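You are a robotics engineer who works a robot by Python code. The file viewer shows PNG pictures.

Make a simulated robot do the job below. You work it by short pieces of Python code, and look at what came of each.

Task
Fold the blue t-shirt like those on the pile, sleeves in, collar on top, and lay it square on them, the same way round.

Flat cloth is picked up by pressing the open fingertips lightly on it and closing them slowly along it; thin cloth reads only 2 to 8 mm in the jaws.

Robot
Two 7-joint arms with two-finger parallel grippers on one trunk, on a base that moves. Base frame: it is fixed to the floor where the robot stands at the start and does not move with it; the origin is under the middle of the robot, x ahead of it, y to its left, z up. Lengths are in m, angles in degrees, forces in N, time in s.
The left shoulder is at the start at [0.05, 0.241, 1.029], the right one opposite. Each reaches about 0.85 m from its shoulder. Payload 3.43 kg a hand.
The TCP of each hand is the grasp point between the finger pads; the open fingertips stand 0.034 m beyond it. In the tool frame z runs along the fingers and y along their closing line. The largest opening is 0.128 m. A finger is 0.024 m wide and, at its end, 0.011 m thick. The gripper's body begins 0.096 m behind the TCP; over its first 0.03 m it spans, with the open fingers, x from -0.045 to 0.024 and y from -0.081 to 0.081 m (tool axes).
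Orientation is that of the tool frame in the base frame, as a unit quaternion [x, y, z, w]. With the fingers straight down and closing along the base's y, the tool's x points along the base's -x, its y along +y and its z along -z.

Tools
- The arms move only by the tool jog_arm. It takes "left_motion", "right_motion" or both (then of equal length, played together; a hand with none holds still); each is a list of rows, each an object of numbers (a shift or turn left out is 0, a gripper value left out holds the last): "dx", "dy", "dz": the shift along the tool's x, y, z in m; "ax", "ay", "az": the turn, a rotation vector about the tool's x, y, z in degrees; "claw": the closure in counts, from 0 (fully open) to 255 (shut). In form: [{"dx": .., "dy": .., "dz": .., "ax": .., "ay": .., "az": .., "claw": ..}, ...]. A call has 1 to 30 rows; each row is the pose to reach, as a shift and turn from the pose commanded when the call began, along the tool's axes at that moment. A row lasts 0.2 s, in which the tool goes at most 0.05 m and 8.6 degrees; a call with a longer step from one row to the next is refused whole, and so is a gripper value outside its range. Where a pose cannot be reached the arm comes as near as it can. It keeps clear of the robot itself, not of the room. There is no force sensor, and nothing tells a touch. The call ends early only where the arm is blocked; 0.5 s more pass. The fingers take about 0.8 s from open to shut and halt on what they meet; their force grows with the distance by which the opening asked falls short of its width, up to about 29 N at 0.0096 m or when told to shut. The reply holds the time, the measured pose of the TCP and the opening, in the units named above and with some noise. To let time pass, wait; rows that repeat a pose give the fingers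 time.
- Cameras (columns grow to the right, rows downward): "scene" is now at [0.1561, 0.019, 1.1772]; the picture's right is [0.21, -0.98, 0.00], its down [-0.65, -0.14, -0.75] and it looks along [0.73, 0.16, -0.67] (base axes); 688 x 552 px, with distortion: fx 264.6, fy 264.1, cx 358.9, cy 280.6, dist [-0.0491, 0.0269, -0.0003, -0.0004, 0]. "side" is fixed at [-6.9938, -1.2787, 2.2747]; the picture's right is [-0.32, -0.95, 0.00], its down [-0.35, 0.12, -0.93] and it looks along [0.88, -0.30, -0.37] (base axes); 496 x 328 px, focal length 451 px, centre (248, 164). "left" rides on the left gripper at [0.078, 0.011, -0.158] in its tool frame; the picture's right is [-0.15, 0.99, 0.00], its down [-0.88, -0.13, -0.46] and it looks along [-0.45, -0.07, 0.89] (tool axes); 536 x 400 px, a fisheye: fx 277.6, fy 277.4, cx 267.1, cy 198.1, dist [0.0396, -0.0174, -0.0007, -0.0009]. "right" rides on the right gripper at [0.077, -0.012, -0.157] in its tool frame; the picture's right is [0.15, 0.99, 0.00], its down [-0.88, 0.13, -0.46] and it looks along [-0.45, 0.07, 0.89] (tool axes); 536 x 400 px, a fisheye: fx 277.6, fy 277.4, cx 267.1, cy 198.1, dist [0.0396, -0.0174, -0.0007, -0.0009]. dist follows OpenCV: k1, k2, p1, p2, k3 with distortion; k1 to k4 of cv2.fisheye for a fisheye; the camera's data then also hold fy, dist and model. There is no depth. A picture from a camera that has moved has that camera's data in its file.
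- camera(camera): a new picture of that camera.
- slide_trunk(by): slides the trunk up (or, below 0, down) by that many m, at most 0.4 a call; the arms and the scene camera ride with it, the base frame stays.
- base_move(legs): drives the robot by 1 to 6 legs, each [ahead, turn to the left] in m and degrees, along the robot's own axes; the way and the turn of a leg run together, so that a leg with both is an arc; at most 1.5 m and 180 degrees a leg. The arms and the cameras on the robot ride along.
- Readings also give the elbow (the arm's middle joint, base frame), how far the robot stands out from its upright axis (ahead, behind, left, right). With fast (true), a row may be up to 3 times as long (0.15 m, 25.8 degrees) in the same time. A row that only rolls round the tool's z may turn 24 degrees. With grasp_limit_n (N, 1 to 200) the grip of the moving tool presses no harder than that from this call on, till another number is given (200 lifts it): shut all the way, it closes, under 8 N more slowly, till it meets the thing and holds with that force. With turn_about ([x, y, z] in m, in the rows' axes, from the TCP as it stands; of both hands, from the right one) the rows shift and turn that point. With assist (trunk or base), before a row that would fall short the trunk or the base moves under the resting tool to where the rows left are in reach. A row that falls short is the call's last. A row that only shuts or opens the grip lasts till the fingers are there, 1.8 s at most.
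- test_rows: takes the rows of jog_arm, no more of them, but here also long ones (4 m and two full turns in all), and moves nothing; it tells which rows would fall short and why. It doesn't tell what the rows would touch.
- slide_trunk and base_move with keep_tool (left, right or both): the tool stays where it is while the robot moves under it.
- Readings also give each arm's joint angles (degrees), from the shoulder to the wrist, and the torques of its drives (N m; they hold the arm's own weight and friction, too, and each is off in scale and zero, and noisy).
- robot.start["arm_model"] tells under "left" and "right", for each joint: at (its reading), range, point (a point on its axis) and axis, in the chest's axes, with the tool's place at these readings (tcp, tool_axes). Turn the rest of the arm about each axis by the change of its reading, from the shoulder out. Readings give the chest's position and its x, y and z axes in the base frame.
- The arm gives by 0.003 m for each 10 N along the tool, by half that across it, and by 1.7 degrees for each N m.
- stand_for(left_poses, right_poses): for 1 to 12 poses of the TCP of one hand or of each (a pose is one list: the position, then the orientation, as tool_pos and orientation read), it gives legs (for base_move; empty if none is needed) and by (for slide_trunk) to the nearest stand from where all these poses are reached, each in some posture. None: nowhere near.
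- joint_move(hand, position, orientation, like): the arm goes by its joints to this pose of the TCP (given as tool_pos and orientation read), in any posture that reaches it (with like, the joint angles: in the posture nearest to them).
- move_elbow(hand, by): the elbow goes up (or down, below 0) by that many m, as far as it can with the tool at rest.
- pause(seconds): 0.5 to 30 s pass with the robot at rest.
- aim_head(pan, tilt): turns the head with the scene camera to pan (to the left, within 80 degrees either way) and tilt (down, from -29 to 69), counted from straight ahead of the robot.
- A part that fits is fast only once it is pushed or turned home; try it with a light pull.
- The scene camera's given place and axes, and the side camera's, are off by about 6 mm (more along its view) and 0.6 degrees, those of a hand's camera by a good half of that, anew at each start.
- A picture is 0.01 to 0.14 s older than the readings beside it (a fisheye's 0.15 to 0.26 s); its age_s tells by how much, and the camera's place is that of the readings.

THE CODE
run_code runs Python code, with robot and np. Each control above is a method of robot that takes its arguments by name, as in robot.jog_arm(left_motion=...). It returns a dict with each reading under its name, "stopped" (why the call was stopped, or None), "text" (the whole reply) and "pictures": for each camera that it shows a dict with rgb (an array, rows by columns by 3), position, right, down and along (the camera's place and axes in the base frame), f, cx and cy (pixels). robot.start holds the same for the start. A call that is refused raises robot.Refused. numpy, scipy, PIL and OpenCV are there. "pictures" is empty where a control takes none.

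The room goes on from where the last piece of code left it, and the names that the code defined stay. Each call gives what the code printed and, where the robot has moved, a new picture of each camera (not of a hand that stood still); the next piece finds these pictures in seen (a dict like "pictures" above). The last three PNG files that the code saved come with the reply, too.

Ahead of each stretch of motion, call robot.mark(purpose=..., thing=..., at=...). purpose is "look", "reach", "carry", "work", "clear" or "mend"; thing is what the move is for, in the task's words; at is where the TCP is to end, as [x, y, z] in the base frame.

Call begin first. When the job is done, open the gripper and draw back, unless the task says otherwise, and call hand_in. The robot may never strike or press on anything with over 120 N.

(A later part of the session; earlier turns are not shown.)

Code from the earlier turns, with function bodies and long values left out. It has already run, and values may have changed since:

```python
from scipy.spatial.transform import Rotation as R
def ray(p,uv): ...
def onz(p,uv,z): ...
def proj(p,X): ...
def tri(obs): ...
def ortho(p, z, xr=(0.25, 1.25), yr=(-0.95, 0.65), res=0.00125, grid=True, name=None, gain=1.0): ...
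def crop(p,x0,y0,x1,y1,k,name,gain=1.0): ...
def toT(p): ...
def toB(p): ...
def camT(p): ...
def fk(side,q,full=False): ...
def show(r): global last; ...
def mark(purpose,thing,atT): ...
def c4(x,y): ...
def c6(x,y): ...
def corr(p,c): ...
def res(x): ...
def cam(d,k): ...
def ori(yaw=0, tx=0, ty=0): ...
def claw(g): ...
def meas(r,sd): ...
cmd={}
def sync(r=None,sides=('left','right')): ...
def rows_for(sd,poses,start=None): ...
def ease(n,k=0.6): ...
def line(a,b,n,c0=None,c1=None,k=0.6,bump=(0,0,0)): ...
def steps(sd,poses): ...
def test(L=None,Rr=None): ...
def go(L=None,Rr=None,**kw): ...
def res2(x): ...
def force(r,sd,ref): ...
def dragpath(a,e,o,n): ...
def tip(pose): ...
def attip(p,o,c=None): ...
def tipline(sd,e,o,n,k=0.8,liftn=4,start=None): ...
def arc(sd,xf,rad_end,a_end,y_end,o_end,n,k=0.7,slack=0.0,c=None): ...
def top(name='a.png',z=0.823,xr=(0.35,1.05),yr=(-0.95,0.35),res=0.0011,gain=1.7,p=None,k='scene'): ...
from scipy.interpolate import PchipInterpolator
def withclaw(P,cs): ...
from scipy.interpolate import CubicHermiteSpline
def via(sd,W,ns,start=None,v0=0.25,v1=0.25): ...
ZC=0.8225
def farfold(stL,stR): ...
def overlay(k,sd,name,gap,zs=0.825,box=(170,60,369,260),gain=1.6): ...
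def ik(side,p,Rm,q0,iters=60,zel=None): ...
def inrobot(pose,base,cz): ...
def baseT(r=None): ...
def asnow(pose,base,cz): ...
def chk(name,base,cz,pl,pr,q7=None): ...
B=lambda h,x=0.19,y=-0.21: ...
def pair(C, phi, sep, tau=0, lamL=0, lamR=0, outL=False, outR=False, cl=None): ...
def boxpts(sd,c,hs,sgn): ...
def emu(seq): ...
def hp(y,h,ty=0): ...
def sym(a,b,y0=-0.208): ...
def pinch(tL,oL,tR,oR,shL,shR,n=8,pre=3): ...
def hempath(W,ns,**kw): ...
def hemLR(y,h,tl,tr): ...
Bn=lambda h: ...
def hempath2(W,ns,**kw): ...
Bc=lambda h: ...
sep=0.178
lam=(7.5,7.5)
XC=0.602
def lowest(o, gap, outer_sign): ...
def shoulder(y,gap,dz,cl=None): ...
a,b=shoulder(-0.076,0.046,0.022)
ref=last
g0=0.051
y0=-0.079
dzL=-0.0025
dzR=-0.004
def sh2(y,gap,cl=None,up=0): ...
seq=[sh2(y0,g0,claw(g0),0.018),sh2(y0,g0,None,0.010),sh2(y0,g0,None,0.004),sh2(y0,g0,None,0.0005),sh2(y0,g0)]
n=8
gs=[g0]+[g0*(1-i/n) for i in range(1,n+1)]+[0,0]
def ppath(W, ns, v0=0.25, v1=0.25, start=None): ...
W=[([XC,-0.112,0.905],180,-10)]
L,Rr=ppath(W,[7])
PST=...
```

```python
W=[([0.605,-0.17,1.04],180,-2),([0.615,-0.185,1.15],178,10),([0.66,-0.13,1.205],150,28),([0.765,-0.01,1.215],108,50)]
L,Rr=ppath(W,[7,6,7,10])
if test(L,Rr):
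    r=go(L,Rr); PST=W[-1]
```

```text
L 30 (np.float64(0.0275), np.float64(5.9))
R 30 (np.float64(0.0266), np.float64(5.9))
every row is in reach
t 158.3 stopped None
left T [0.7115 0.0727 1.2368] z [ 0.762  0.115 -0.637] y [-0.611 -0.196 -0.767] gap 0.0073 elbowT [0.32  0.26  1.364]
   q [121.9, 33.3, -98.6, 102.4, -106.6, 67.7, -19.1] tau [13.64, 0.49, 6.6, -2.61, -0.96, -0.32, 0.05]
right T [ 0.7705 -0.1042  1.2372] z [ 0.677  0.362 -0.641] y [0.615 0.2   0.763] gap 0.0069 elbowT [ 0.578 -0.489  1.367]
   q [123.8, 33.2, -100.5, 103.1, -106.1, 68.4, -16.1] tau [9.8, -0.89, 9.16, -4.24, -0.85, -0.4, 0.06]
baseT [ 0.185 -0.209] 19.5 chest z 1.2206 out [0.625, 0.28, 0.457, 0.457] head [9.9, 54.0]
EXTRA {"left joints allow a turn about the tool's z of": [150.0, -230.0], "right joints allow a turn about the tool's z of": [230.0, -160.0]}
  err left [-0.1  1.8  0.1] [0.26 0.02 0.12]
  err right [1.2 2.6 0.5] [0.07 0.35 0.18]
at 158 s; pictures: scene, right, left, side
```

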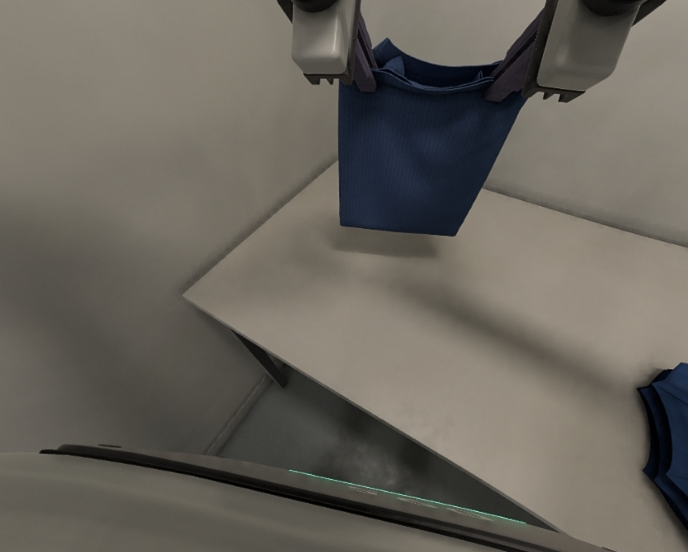

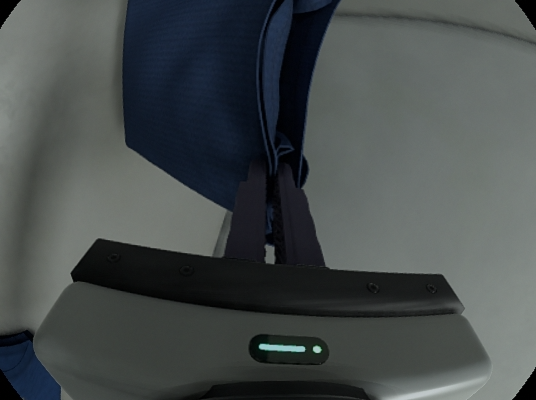

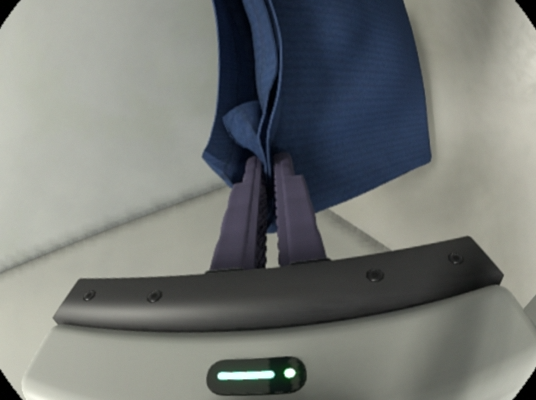

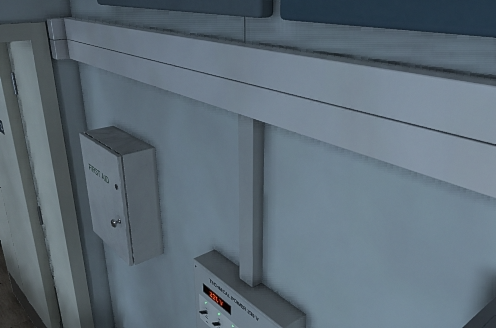

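```python
P9={k:cam(seen,k) for k in('scene','left','right')}
a,ea=tri([(P9['scene'],(340,225)),(P9['left'],(431,160))]); b,eb=tri([(P9['scene'],(455,236)),(P9['right'],(126,145))])
Rp=R.from_euler('z',PST[1]-90,degrees=True)
print(a,ea,b,eb,np.linalg.norm(a-b)); print(Rp.inv().apply(a-PST[0]),Rp.inv().apply(b-PST[0]))
crop(seen['scene'],320,20,540,250,4,'a.png',2.4)
```

```text
[0.70175852 0.1215481  0.93962466] [0.0004, 0.0004] [ 0.80869604 -0.11672021  0.92866095] [0.0005, 0.0005] 0.26139553006507615
[-0.01949562  0.14465236 -0.27537534] [ 0.00857904 -0.11499977 -0.28633905]
at 158 s; pictures: a.png
```

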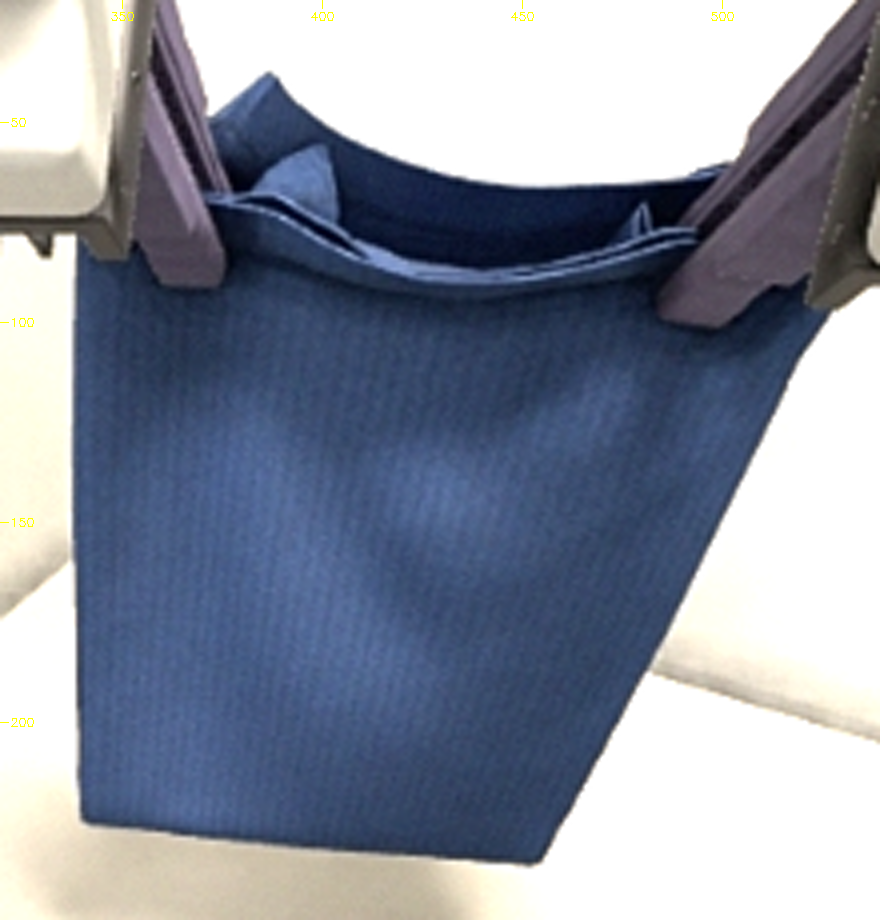

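```python
b0,_=baseT(); mL=meas(last,'left'); mR=meas(last,'right')
r=robot.base_move(legs=[[0,-77.5]]); show(r)
b1,_=baseT(); print(b0,b1)
# carry the commanded poses along with the base
Rd=R.from_euler('z',b1[2]-b0[2],degrees=True)
for sd in cmd:
    p,o=cmd[sd]; cmd[sd]=(Rd.apply(p-[b0[0],b0[1],0])+[b1[0],b1[1],0],Rd*o)
    p,q=meas(r,sd); print('  err',sd,((p-cmd[sd][0])*1000).round(1),(q*cmd[sd][1].inv()).as_rotvec(degrees=True).round(2))
```

```text
t 163.3 stopped None
left T [ 0.569  -0.6644  1.2358] z [ 0.266 -0.725 -0.635] y [-0.316  0.557 -0.768] gap 0.0073 elbowT [ 0.671 -0.242  1.356]
   q [121.7, 33.6, -98.6, 102.8, -107.0, 67.4, -18.9] tau [12.94, 0.24, 6.58, -2.8, -0.88, -0.32, 0.04]
right T [ 0.4077 -0.7578  1.2363] z [ 0.488 -0.594 -0.64 ] y [ 0.319 -0.561  0.764] gap 0.0067 elbowT [-0.004 -0.649  1.365]
   q [123.7, 33.0, -100.5, 103.1, -106.3, 68.7, -15.7] tau [9.72, -0.95, 9.23, -4.36, -0.87, -0.34, 0.08]
baseT [ 0.187 -0.207] -59.0 chest z 1.2206 out [0.625, 0.28, 0.458, 0.456] head [9.9, 54.0]
[ 0.18637619 -0.20854697 19.35287382] [  0.18623089  -0.20891964 -58.72570485]
  err left [ 0.9  0.7 -0.9] [-0.09 -0.22 -0.17]
  err right [ 1.5  0.4 -0.4] [ 0.14  0.11 -0.29]
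at 163 s; pictures: scene, right, left, side
```

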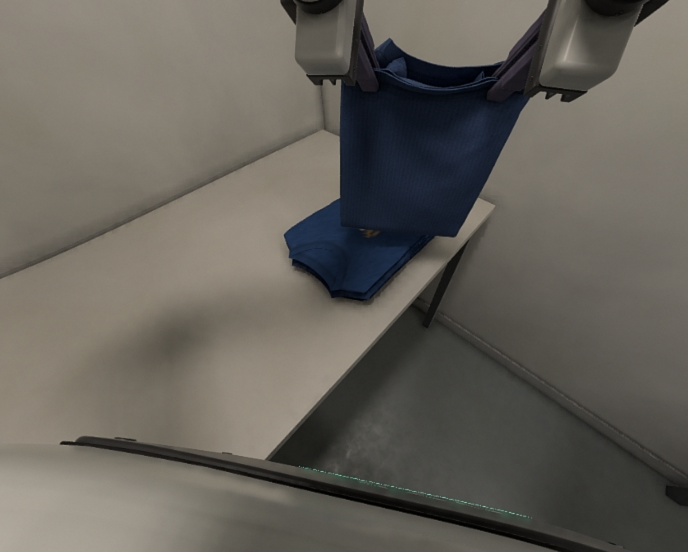

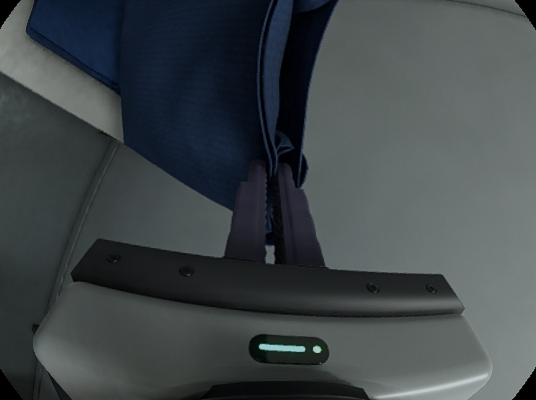

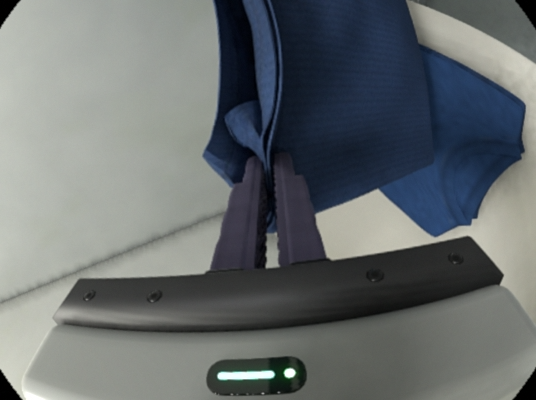

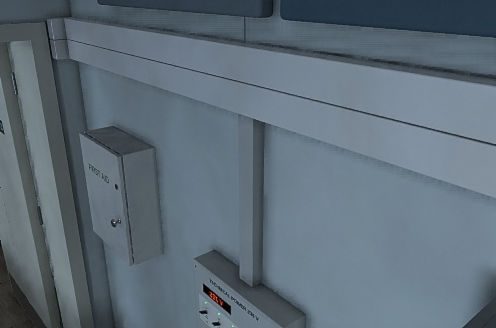

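```python
tl,tr=tip(cmd['left']),tip(cmd['right'])
PST=((tl+tr)/2,np.degrees(np.arctan2(*(tl-tr)[[1,0]])),50); print(PST)
W=[([0.618,-0.872,1.182],0,66)]
L,Rr=ppath(W,[14],v0=0.2,v1=0.1)
W2=[([0.620,-0.855,1.135],0,65),([0.621,-0.74,1.03],0,58),([0.621,-0.61,0.915],0,48)]
L2,R2=ppath(W2,[2,4,4],start=W[-1])
if test(L+L2,Rr+R2):
    mark('carry','blue t-shirt, folded, onto the pile',[0.71,-0.58,0.93])
    r=go(L,Rr); PST=W[-1]
```

```text
(array([ 0.50002188, -0.73404975,  1.215     ]), np.float64(29.92142132478519), 50)
L 24 (np.float64(0.0519), np.float64(3.4))
R 24 (np.float64(0.0519), np.float64(3.4))
every row is in reach
t 166.8 stopped None
left T [ 0.7116 -0.8413  1.1955] z [-0.132 -0.906 -0.402] y [ 0.003  0.405 -0.914] gap 0.0072 elbowT [ 0.631 -0.354  1.242]
   q [92.7, 15.1, -73.0, 28.8, -67.4, 43.3, -127.2] tau [19.69, 1.07, 3.57, 1.99, 0.4, -1.06, 0.08]
right T [ 0.525  -0.8419  1.1946] z [ 0.129 -0.904 -0.408] y [ 0.002 -0.411  0.912] gap 0.0066 elbowT [ 0.197 -0.6    1.317]
   q [110.3, -5.1, -111.5, 57.6, -127.3, 77.9, 6.1] tau [12.98, 1.43, 6.16, -4.43, -1.13, -0.03, 0.14]
baseT [ 0.187 -0.207] -59.0 chest z 1.2206 out [0.849, 0.28, 0.366, 0.296] head [9.9, 54.0]
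EXTRA {"left joints allow a turn about the tool's z of": [40.0, -310.0], "right joints allow a turn about the tool's z of": [180.0, -180.0]}
  err left [ 0.2 -0.1 -0.2] [-0.11 -0.13 -0.13]
  err right [ 0.5 -0.7 -1.1] [ 0.28  0.12 -0.04]
at 167 s; pictures: scene, right, left, side
```

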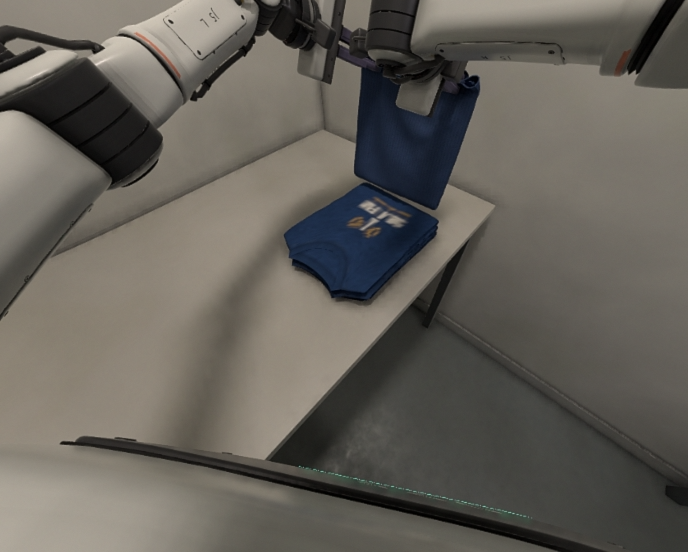

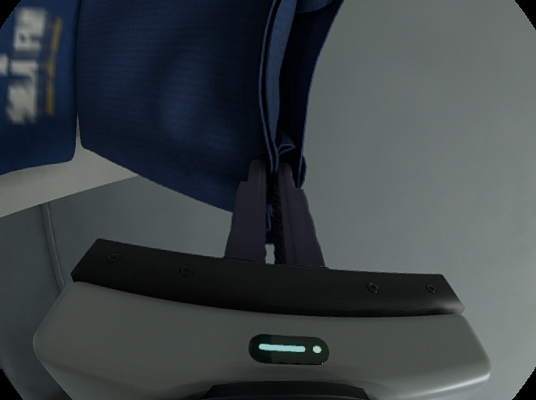

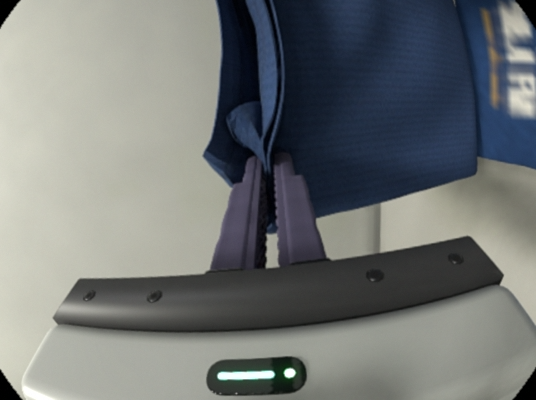

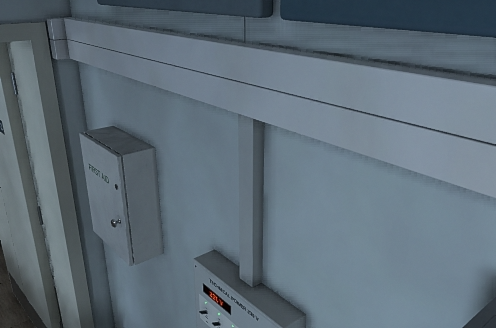

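```python
PP={k:robot.camera(camera=k)['pictures'] for k in('scene','left','right')}
P10={k:cam(PP[k],k) for k in PP}
crop(P10['scene'],275,140,455,310,6,'a.png',2.0)
crop(P10['left'],430,110,536,210,7,'b.png',1.6)
crop(P10['right'],20,100,130,200,7,'c.png',3.0)
```

```text
at 167 s; pictures: a.png, b.png, c.png
```

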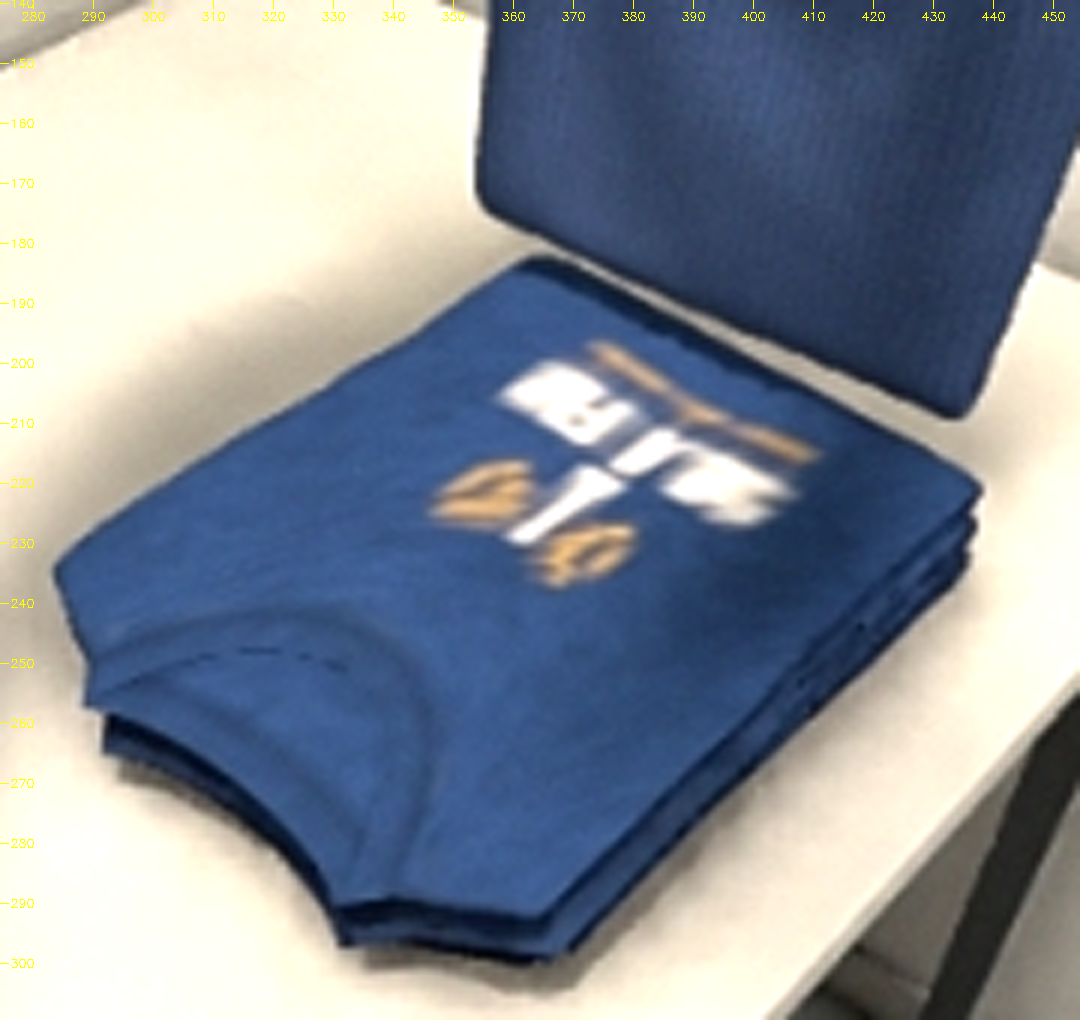

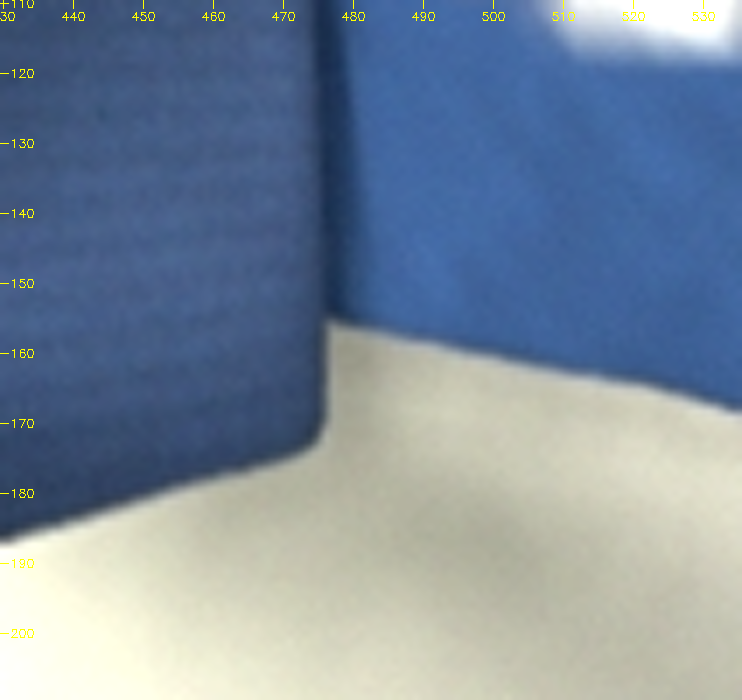

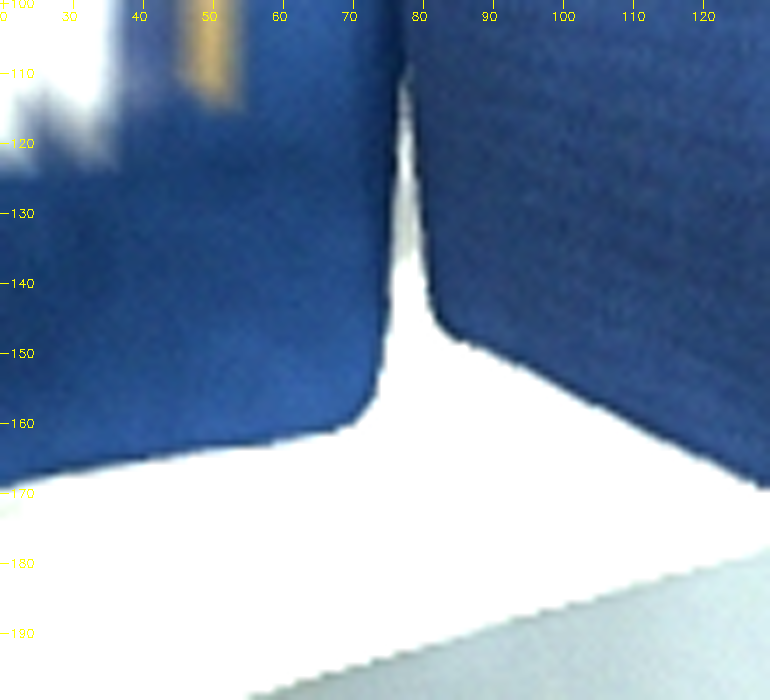

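```python
print('packet far',tri([(P10['scene'],(354,174.5)),(P10['left'],(476,173))]))
print('packet near',tri([(P10['scene'],(435.5,209.5)),(P10['right'],(82,147))]))
print('pile near',tri([(P10['scene'],(438.5,221)),(P10['right'],(73,160))]))
print('pile far',tri([(P10['scene'],(363,181.5)),(P10['left'],(474,155))]))
print(onz(P10['scene'],[(283.3,234.5),(364.5,292),(363,181.5),(438.5,221)],0.872).round(3),onz(P10['scene'],[(288.5,257),(330,290)],0.861).round(3))
print(onz(P10['left'],[(477,155.3),(535,168)],0.870).round(3),onz(P10['right'],[(70,160),(21,169),(76,130)],0.870).round(3))
```

```text
packet far (array([ 0.76696944, -0.85821501,  0.90536546]), [0.0009, 0.0009])
packet near (array([ 0.50384575, -0.88824831,  0.89622123]), [0.0014, 0.0014])
pile near (array([ 0.48314314, -0.88322838,  0.872812  ]), [0.0006, 0.0006])
pile far (array([ 0.74931758, -0.87698145,  0.87981002]), [0.0023, 0.0023])
[[ 0.757 -0.575  0.872]
 [ 0.484 -0.577  0.872]
 [ 0.756 -0.888  0.872]
 [ 0.484 -0.883  0.872]] [[ 0.696 -0.539  0.861]
 [ 0.55  -0.536  0.861]]
[[ 0.753 -0.875  0.87 ]
 [ 0.752 -0.784  0.87 ]] [[ 0.483 -0.88   0.87 ]
 [ 0.486 -0.8    0.87 ]
 [ 0.526 -0.892  0.87 ]]
at 167 s; pictures: none, as the robot has not moved
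```

```python
def pairx(C,phi,tau,dzL=0,lamx=None):
    a,b=pair(C,phi,sep,tau,*(lamx or lam))
    return (a[0]+[0,0,dzL/2],a[1],None),(b[0]-[0,0,dzL/2],b[1],None)
for y,ta,lx in[(-0.885,70,None),(-0.895,75,None),(-0.895,82,None),(-0.905,82,None),(-0.895,76,(4,11)),(-0.905,80,(3,12)),(-0.915,80,(0,15))]:
    a,b=pairx([0.611,y,1.16],-5.5,ta,-0.006,lx)
    W_=a[0]-a[1].apply([0,0,0.236]); sh=toT(last['chest position'])+R.from_euler('z',baseT()[0][2],degrees=True).apply([0.05,0.241,0])
    print(y,ta,lx,round(np.linalg.norm(W_-sh),3)); test([a],[b])
```

```text
-0.885 70 None 0.622
L 1 (np.float64(0.0348), np.float64(6.8))
R 1 (np.float64(0.0217), np.float64(6.8))
left hand would fall short: row 1 (row 1: the arm is stretched; short by 0.016 m and 3.0 degrees; no clear posture reaches the last pose from here; it does with the base 0.1 m ahead and 0.0 to the left; it does with the tool turned by [3.0, -10.0, 28.0] degrees about the base axes; with assist the robot looks for a place from which the rows are in reach)
-0.895 75 None 0.624
L 1 (np.float64(0.0429), np.float64(10.5))
R 1 (np.float64(0.0272), np.float64(10.5))
left hand would fall short: row 1 (row 1: the arm is stretched; short by 0.02 m and 5.0 degrees; no clear posture reaches the last pose from here; it does with the base 0.1 m ahead and 0.0 to the left; with assist the robot looks for a place from which the rows are in reach)
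-0.895 82 None 0.62
L 1 (np.float64(0.0452), np.float64(16.9))
R 1 (np.float64(0.0305), np.float64(16.9))
left hand would fall short: row 1 (row 1: the arm is stretched; short by 0.012 m and 5.0 degrees; no clear posture reaches the last pose from here; it does with the base 0.1 m ahead and 0.0 to the left; it does with the tool turned by [1.0, -4.0, 30.0] degrees about the base axes; with assist the robot looks for a place from which the rows are in reach)
-0.905 82 None 0.628
L 1 (np.float64(0.0523), np.float64(16.9))
R 1 (np.float64(0.0355), np.float64(16.9))
left hand would fall short: row 1 (row 1: the arm is stretched; short by 0.024 m and 8.0 degrees; no clear posture reaches the last pose from here; it does with the base 0.1 m ahead and 0.0 to the left; with assist the robot looks for a place from which the rows are in reach)
-0.895 76 (4, 11) 0.612
L 1 (np.float64(0.0431), np.float64(10.3))
R 1 (np.float64(0.0281), np.float64(10.3))
every row is in reach
-0.905 80 (3, 12) 0.615
L 1 (np.float64(0.0516), np.float64(14.1))
R 1 (np.float64(0.0353), np.float64(14.1))
left hand would fall short: row 1 (row 1: the arm is stretched; short by 0.007 m and 2.0 degrees; no clear posture reaches the last pose from here; it does with the base 0.1 m ahead and 0.0 to the left; with assist the robot looks for a place from which the rows are in reach)
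-0.915 80 (0, 15) 0.615
L 1 (np.float64(0.0596), np.float64(14.2))
R 1 (np.float64(0.0428), np.float64(14.2))
left hand would fall short: row 1 (row 1: the arm is stretched; short by 0.006 m and 2.0 degrees; no clear posture reaches the last pose from here; it does with the base 0.1 m ahead and 0.0 to the left; with assist the robot looks for a place from which the rows are in reach)
at 167 s; pictures: scene, side
```

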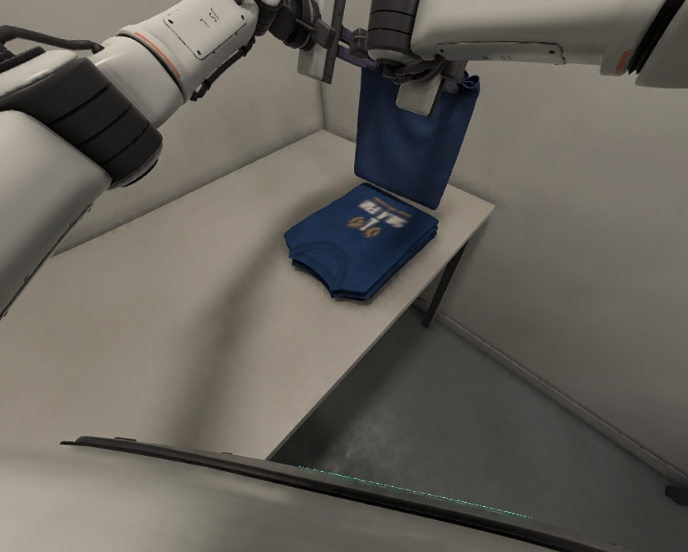

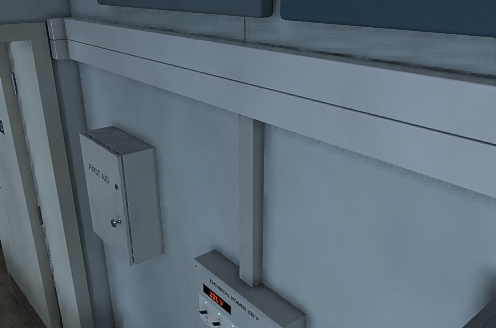

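```python
def lay(xc,yl,yr,z,tau,lamx,dzL=0):
    a,b=pair([xc,0,z],0,sep,tau,*lamx)
    ta=tip(a)+[0,yl,dzL/2]; tb=tip(b)+[0,yr,-dzL/2]
    return (ta,a[1]),(tb,b[1])
K=[lay(0.615,-0.901,-0.875,1.172,74,(3,12),-0.006),lay(0.615,-0.900,-0.875,1.153,74,(3,12),-0.006),lay(0.616,-0.878,-0.856,1.120,72,(3,12),-0.004),lay(0.617,-0.835,-0.818,1.075,68,(5,10),-0.002),lay(0.618,-0.755,-0.743,1.008,60,(7.5,7.5))]
ns=[6,3,3,4,6]
L=via('left',[k[0] for k in K],ns); Rr=via('right',[k[1] for k in K],ns)
if test(L,Rr):
    r=go(L,Rr)
    p=robot.camera(camera='scene')['pictures']; crop(p['scene'],255,100,495,320,4,'a.png',2.0)
```

```text
L 22 (np.float64(0.0207), np.float64(1.5))
R 22 (np.float64(0.0202), np.float64(1.5))
every row is in reach
t 172.2 stopped None
left T [ 0.7121 -0.7266  1.0253] z [-0.132 -0.86  -0.493] y [ 0.007  0.497 -0.868] gap 0.0072 elbowT [ 0.708 -0.228  1.173]
   q [78.4, 43.0, -85.0, 71.4, -74.0, 26.5, -112.8] tau [15.95, 1.29, 7.13, 0.76, 0.29, -0.78, -0.01]
right T [ 0.5259 -0.7135  1.0252] z [ 0.125 -0.858 -0.498] y [-0.006 -0.503  0.864] gap 0.0065 elbowT [ 0.228 -0.59   1.252]
   q [98.2, -11.5, -115.3, 72.9, -131.3, 88.6, 30.1] tau [10.97, 0.11, 7.07, -3.23, -0.87, 0.23, 0.05]
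baseT [ 0.187 -0.207] -59.0 chest z 1.2209 out [0.751, 0.28, 0.5, 0.301] head [9.9, 54.0]
EXTRA {"left joints allow a turn about the tool's z of": [60.0, -360.0], "right joints allow a turn about the tool's z of": [160.0, -90.0]}
  err left [ 0.7 -0.8  0.4] [-0.23 -0.31 -0.27]
  err right [1.3 0.4 0.3] [ 0.18 -0.16 -0.44]
at 172 s; pictures: scene, right, left, side, a.png
```

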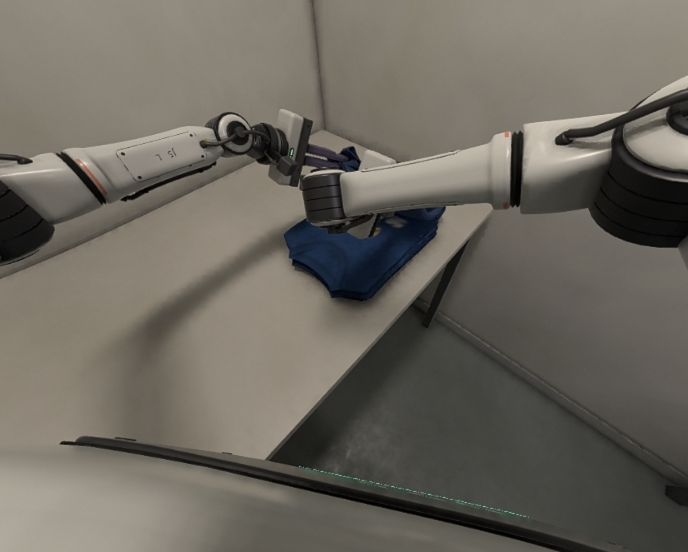

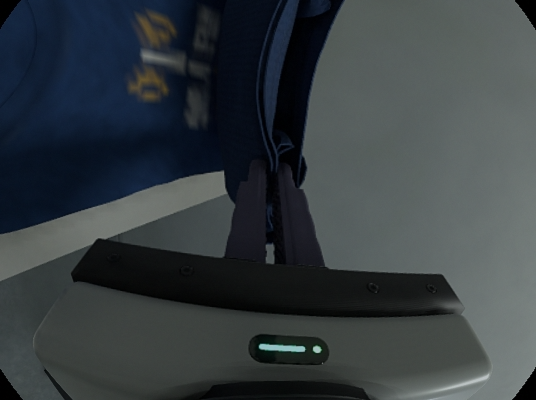

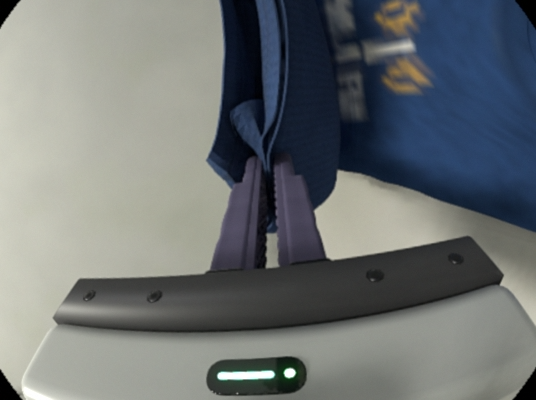

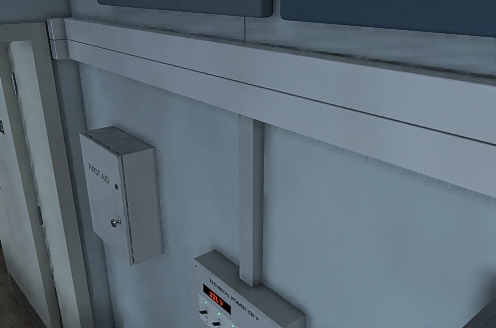

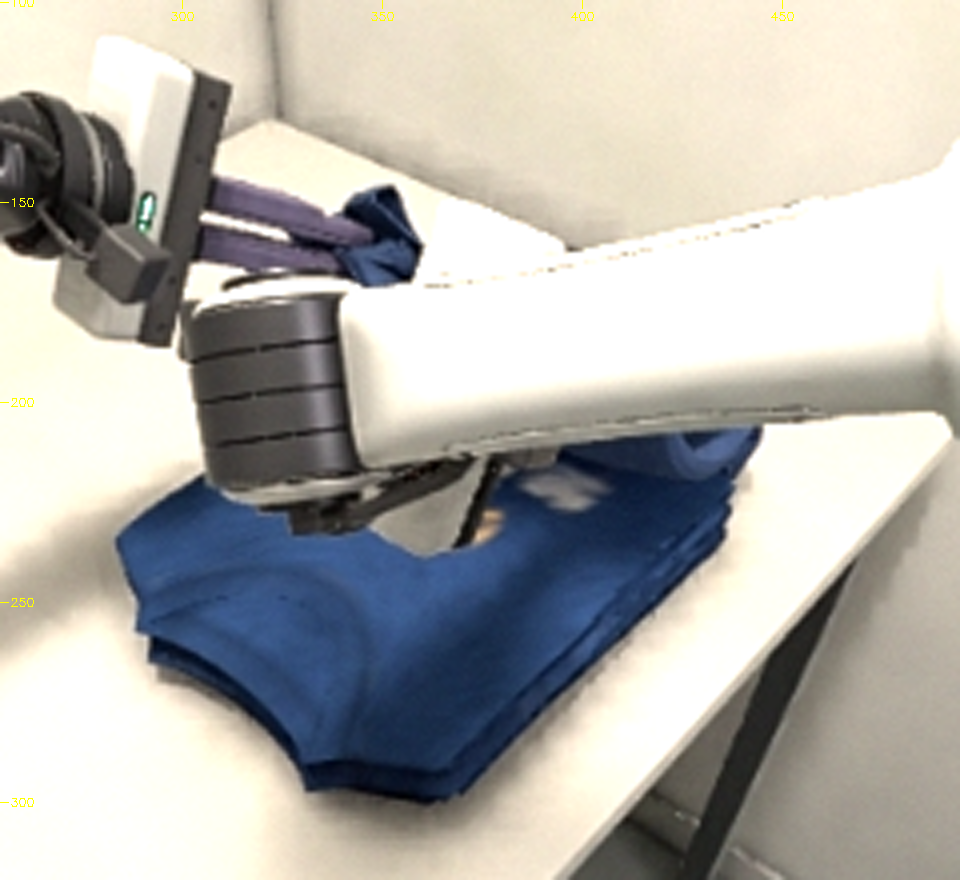

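```python
K=[lay(0.619,-0.690,-0.682,0.953,54,(7.5,7.5)),lay(0.620,-0.626,-0.620,0.906,49,(7.5,7.5))]
ns=[5,6]
L=via('left',[k[0] for k in K],ns); Rr=via('right',[k[1] for k in K],ns)
if test(L,Rr):
    r=go(L,Rr)
    PP={k:robot.camera(camera=k)['pictures'] for k in('scene','left','right')}
    P11={k:cam(PP[k],k) for k in PP}
    crop(P11['scene'],255,100,495,320,4,'a.png',2.0)
    ortho(P11['left'],0.885,xr=(0.40,0.85),yr=(-1.0,-0.45),res=0.0006,name='b.png',gain=1.5)
    ortho(P11['right'],0.885,xr=(0.40,0.85),yr=(-1.0,-0.45),res=0.0006,name='c.png',gain=2.4)
```

```text
L 11 (np.float64(0.0203), np.float64(1.2))
R 11 (np.float64(0.0195), np.float64(1.2))
every row is in reach
t 175.1 stopped None
left T [ 0.7162 -0.6016  0.9277] z [-0.129 -0.752 -0.647] y [ 0.003  0.652 -0.758] gap 0.0072 elbowT [ 0.728 -0.14   1.175]
   q [75.2, 59.0, -94.8, 88.7, -79.4, 24.3, -106.8] tau [12.36, 2.27, 6.73, 0.38, 0.11, -0.57, 0.07]
right T [ 0.5276 -0.5945  0.9289] z [ 0.126 -0.749 -0.65 ] y [-0.006 -0.656  0.755] gap 0.0064 elbowT [ 0.248 -0.566  1.169]
   q [81.6, -17.6, -108.1, 73.7, -137.3, 96.4, 35.7] tau [9.21, -2.07, 7.64, -0.14, -0.73, 0.23, 0.13]
baseT [ 0.187 -0.207] -59.0 chest z 1.2204 out [0.645, 0.28, 0.558, 0.305] head [9.9, 54.0]
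EXTRA {"left joints allow a turn about the tool's z of": [60.0, -360.0], "right joints allow a turn about the tool's z of": [150.0, 0.0]}
  err left [ 2.7 -1.1 -0.4] [-0.32 -0.2  -0.02]
  err right [1.  0.1 0.8] [ 0.01 -0.06 -0.42]
at 175 s; pictures: scene, right, left, side, a.png, b.png, c.png
```

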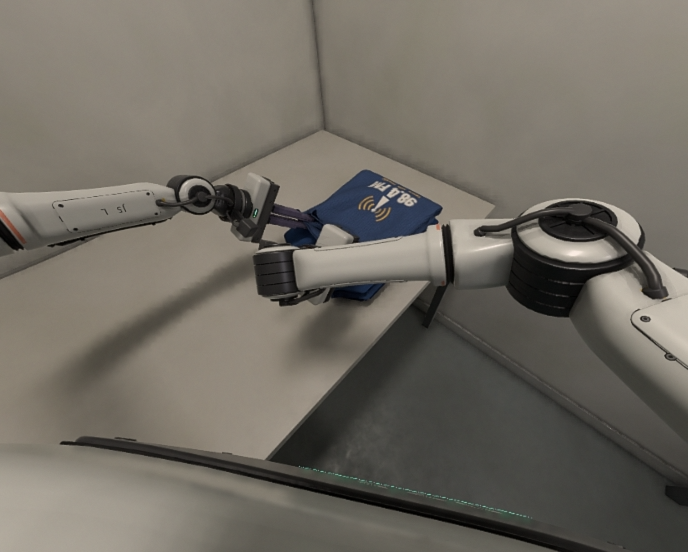

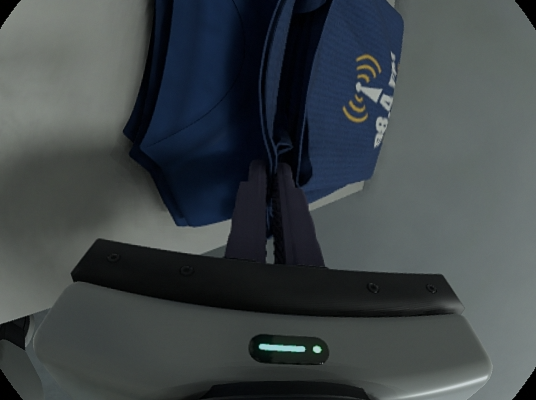

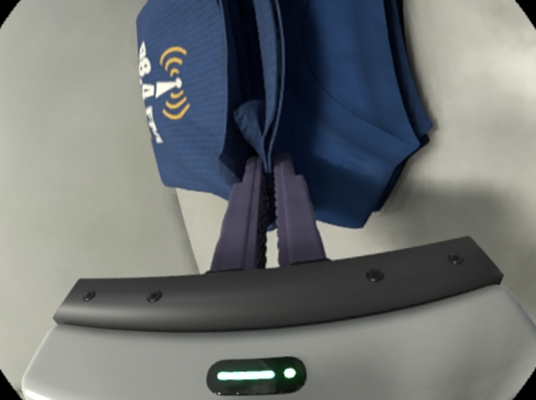

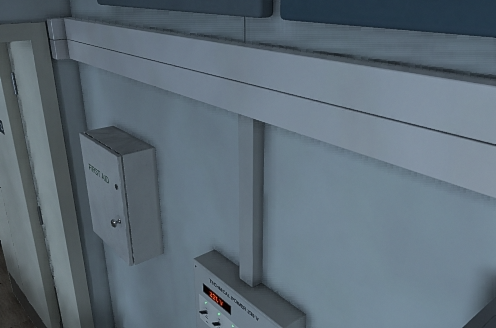

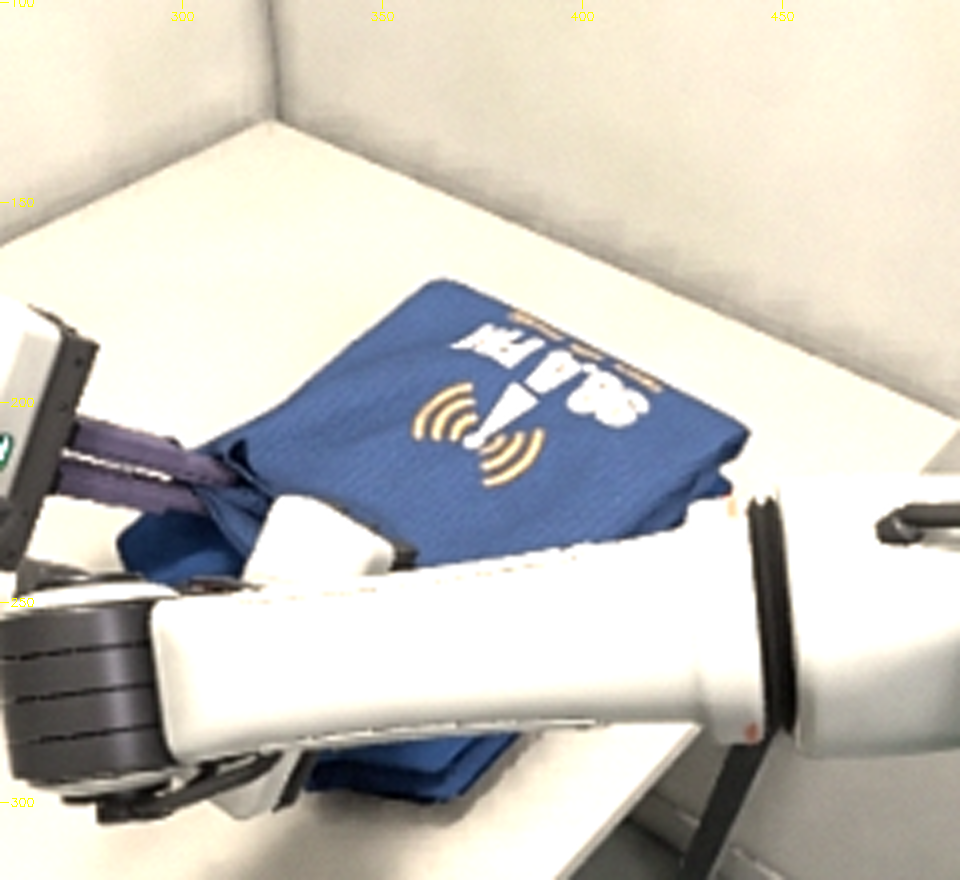

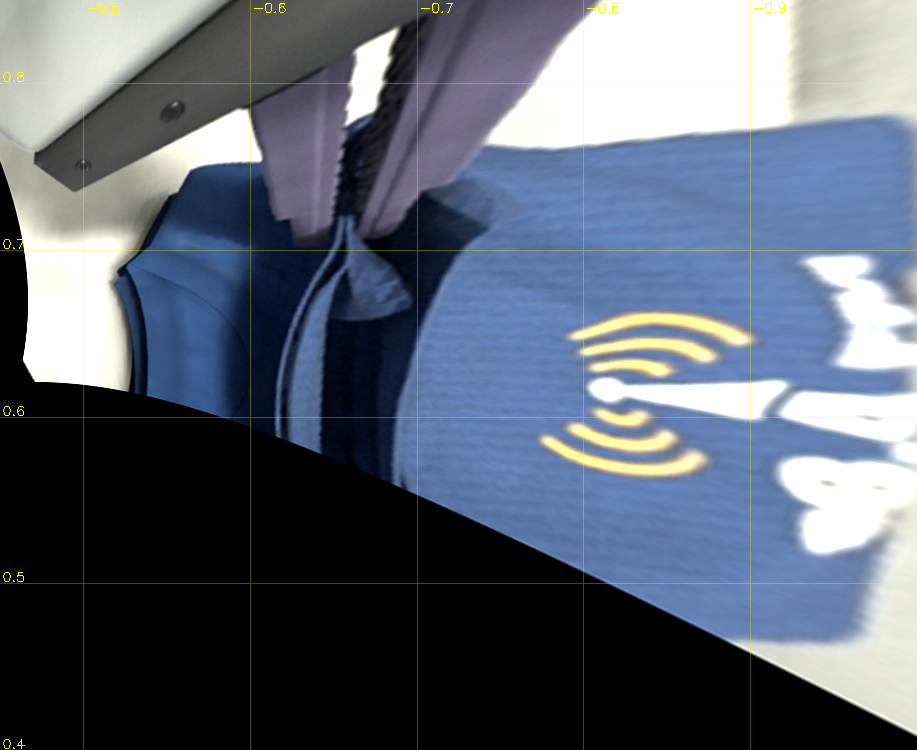

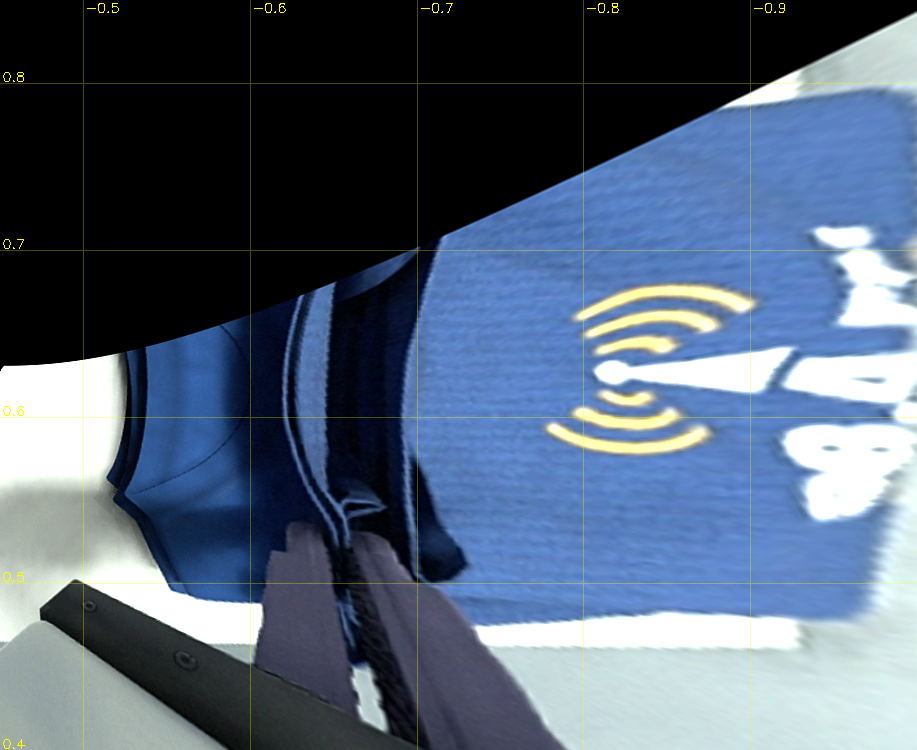

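```python
crop(P11['left'],120,0,240,200,5,'a.png',1.5); crop(P11['right'],300,0,420,200,5,'b.png',2.4); crop(P11['scene'],340,155,460,245,8,'c.png',2.0)
```

```text
at 175 s; pictures: a.png, b.png, c.png
```

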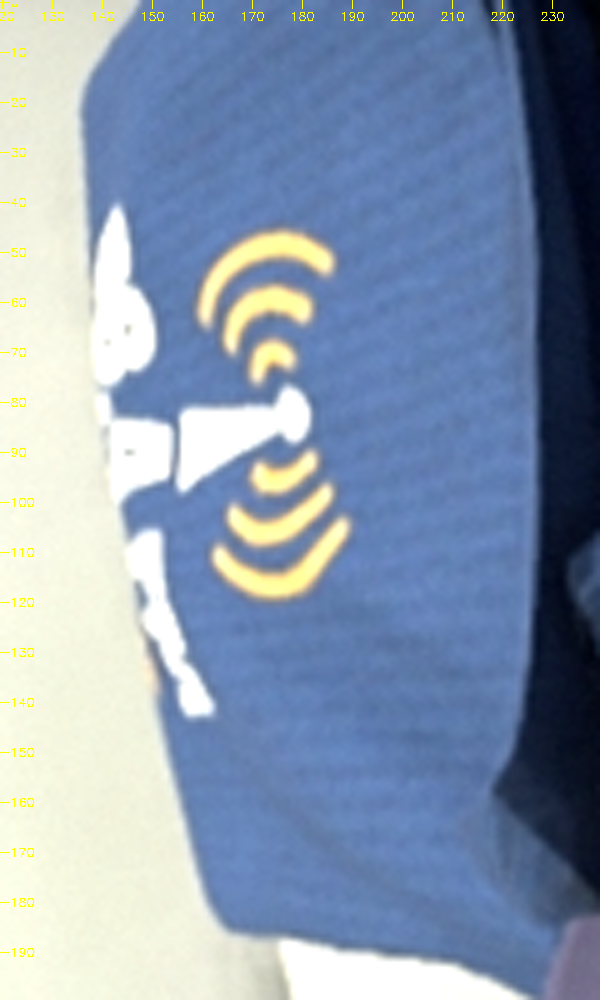

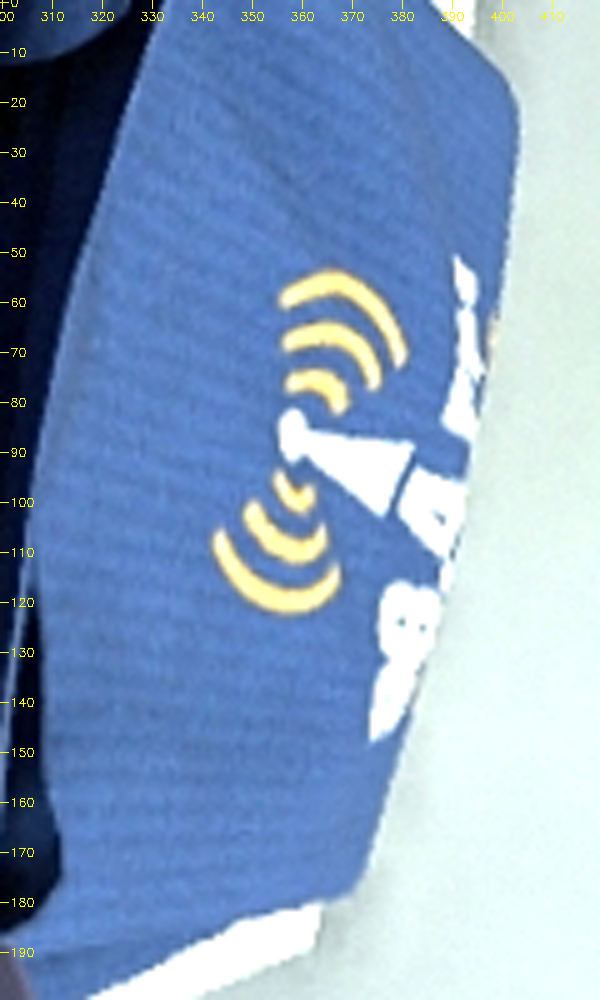

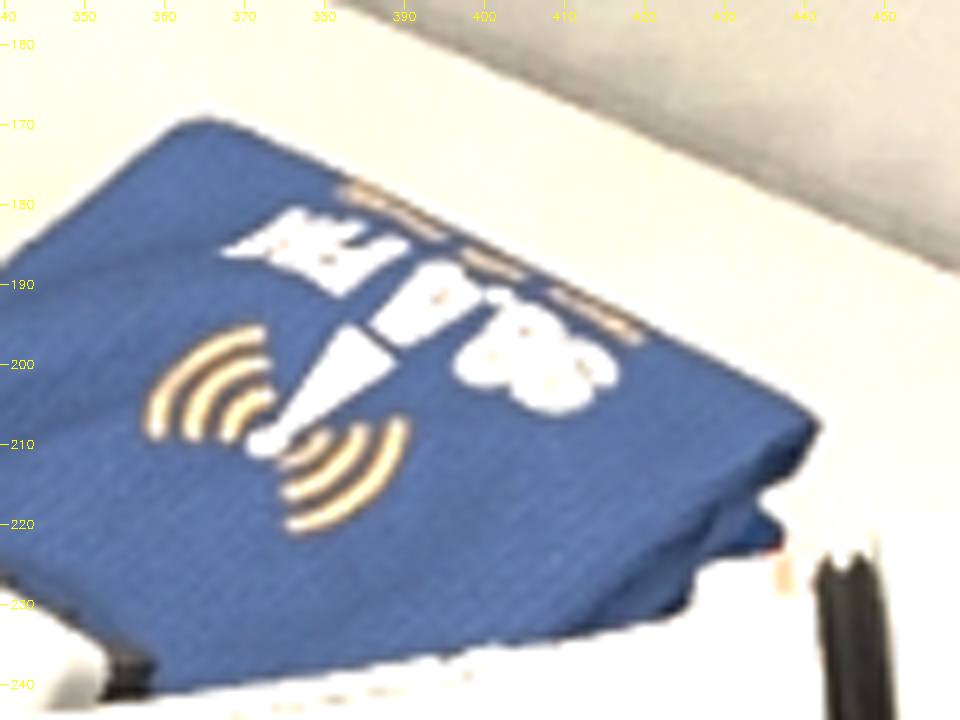

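```python
def t3(n,s_,l_,r_):
    o=[(P11['scene'],s_)]+([(P11['left'],l_)] if l_ else [])+([(P11['right'],r_)] if r_ else [])
    X,e=tri(o); print(n,X.round(4),e); return X
t3('ball',(372.8,209.6),(177.8,82.3),(358.2,86.5))
t3('mast far',(383.3,194.8),(155.2,97.8),(382.3,88.6))
t3('mast near',(389.2,199.6),(155.8,81.3),(376.8,103))
t3('M corner',(367,186.3),(162.2,142.3),(390.5,50.5))
t3('arc near',(375.3,220),(185.5,53.5),(343.3,106.5))
t3('arc far',(358.7,209),(188.8,103.8),(356.3,59.8))
t3('far corner',(364.5,169),(164,185.5),(402.5,18))
t3('near corner',(442,207),(136,19),(370.5,179))
for z in(0.89,0.90,0.91): print(z,onz(P11['scene'],[(364.5,169),(400,185.5),(442,207)],z).round(3).tolist())
```

```text
ball [ 0.6221 -0.7716  0.9037] [0.0008, 0.0009, 0.0004]
mast far [ 0.6303 -0.8251  0.9165] [0.0009, 0.0012, 0.0004]
mast near [ 0.6095 -0.8241  0.9122] [0.0006, 0.0013, 0.0008]
M corner [ 0.6861 -0.8243  0.9193] [0.0007, 0.0019, 0.0025]
arc near [ 0.5948 -0.7487  0.8991] [0.0006, 0.001, 0.0007]
arc far [ 0.6493 -0.747   0.9062] [0.0006, 0.0012, 0.0008]
far corner [ 0.7604 -0.8988  0.9099] [0.0012, 0.0001, 0.0013]
near corner [ 0.4913 -0.901   0.9037] [0.0013, 0.0013, 0.0014]
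0.89 [[0.78, -0.924, 0.89], [0.644, -0.925, 0.89], [0.499, -0.92, 0.89]]
0.9 [[0.769, -0.911, 0.9], [0.636, -0.912, 0.9], [0.494, -0.907, 0.9]]
0.91 [[0.759, -0.898, 0.91], [0.628, -0.899, 0.91], [0.49, -0.894, 0.91]]
at 175 s; pictures: none, as the robot has not moved
```

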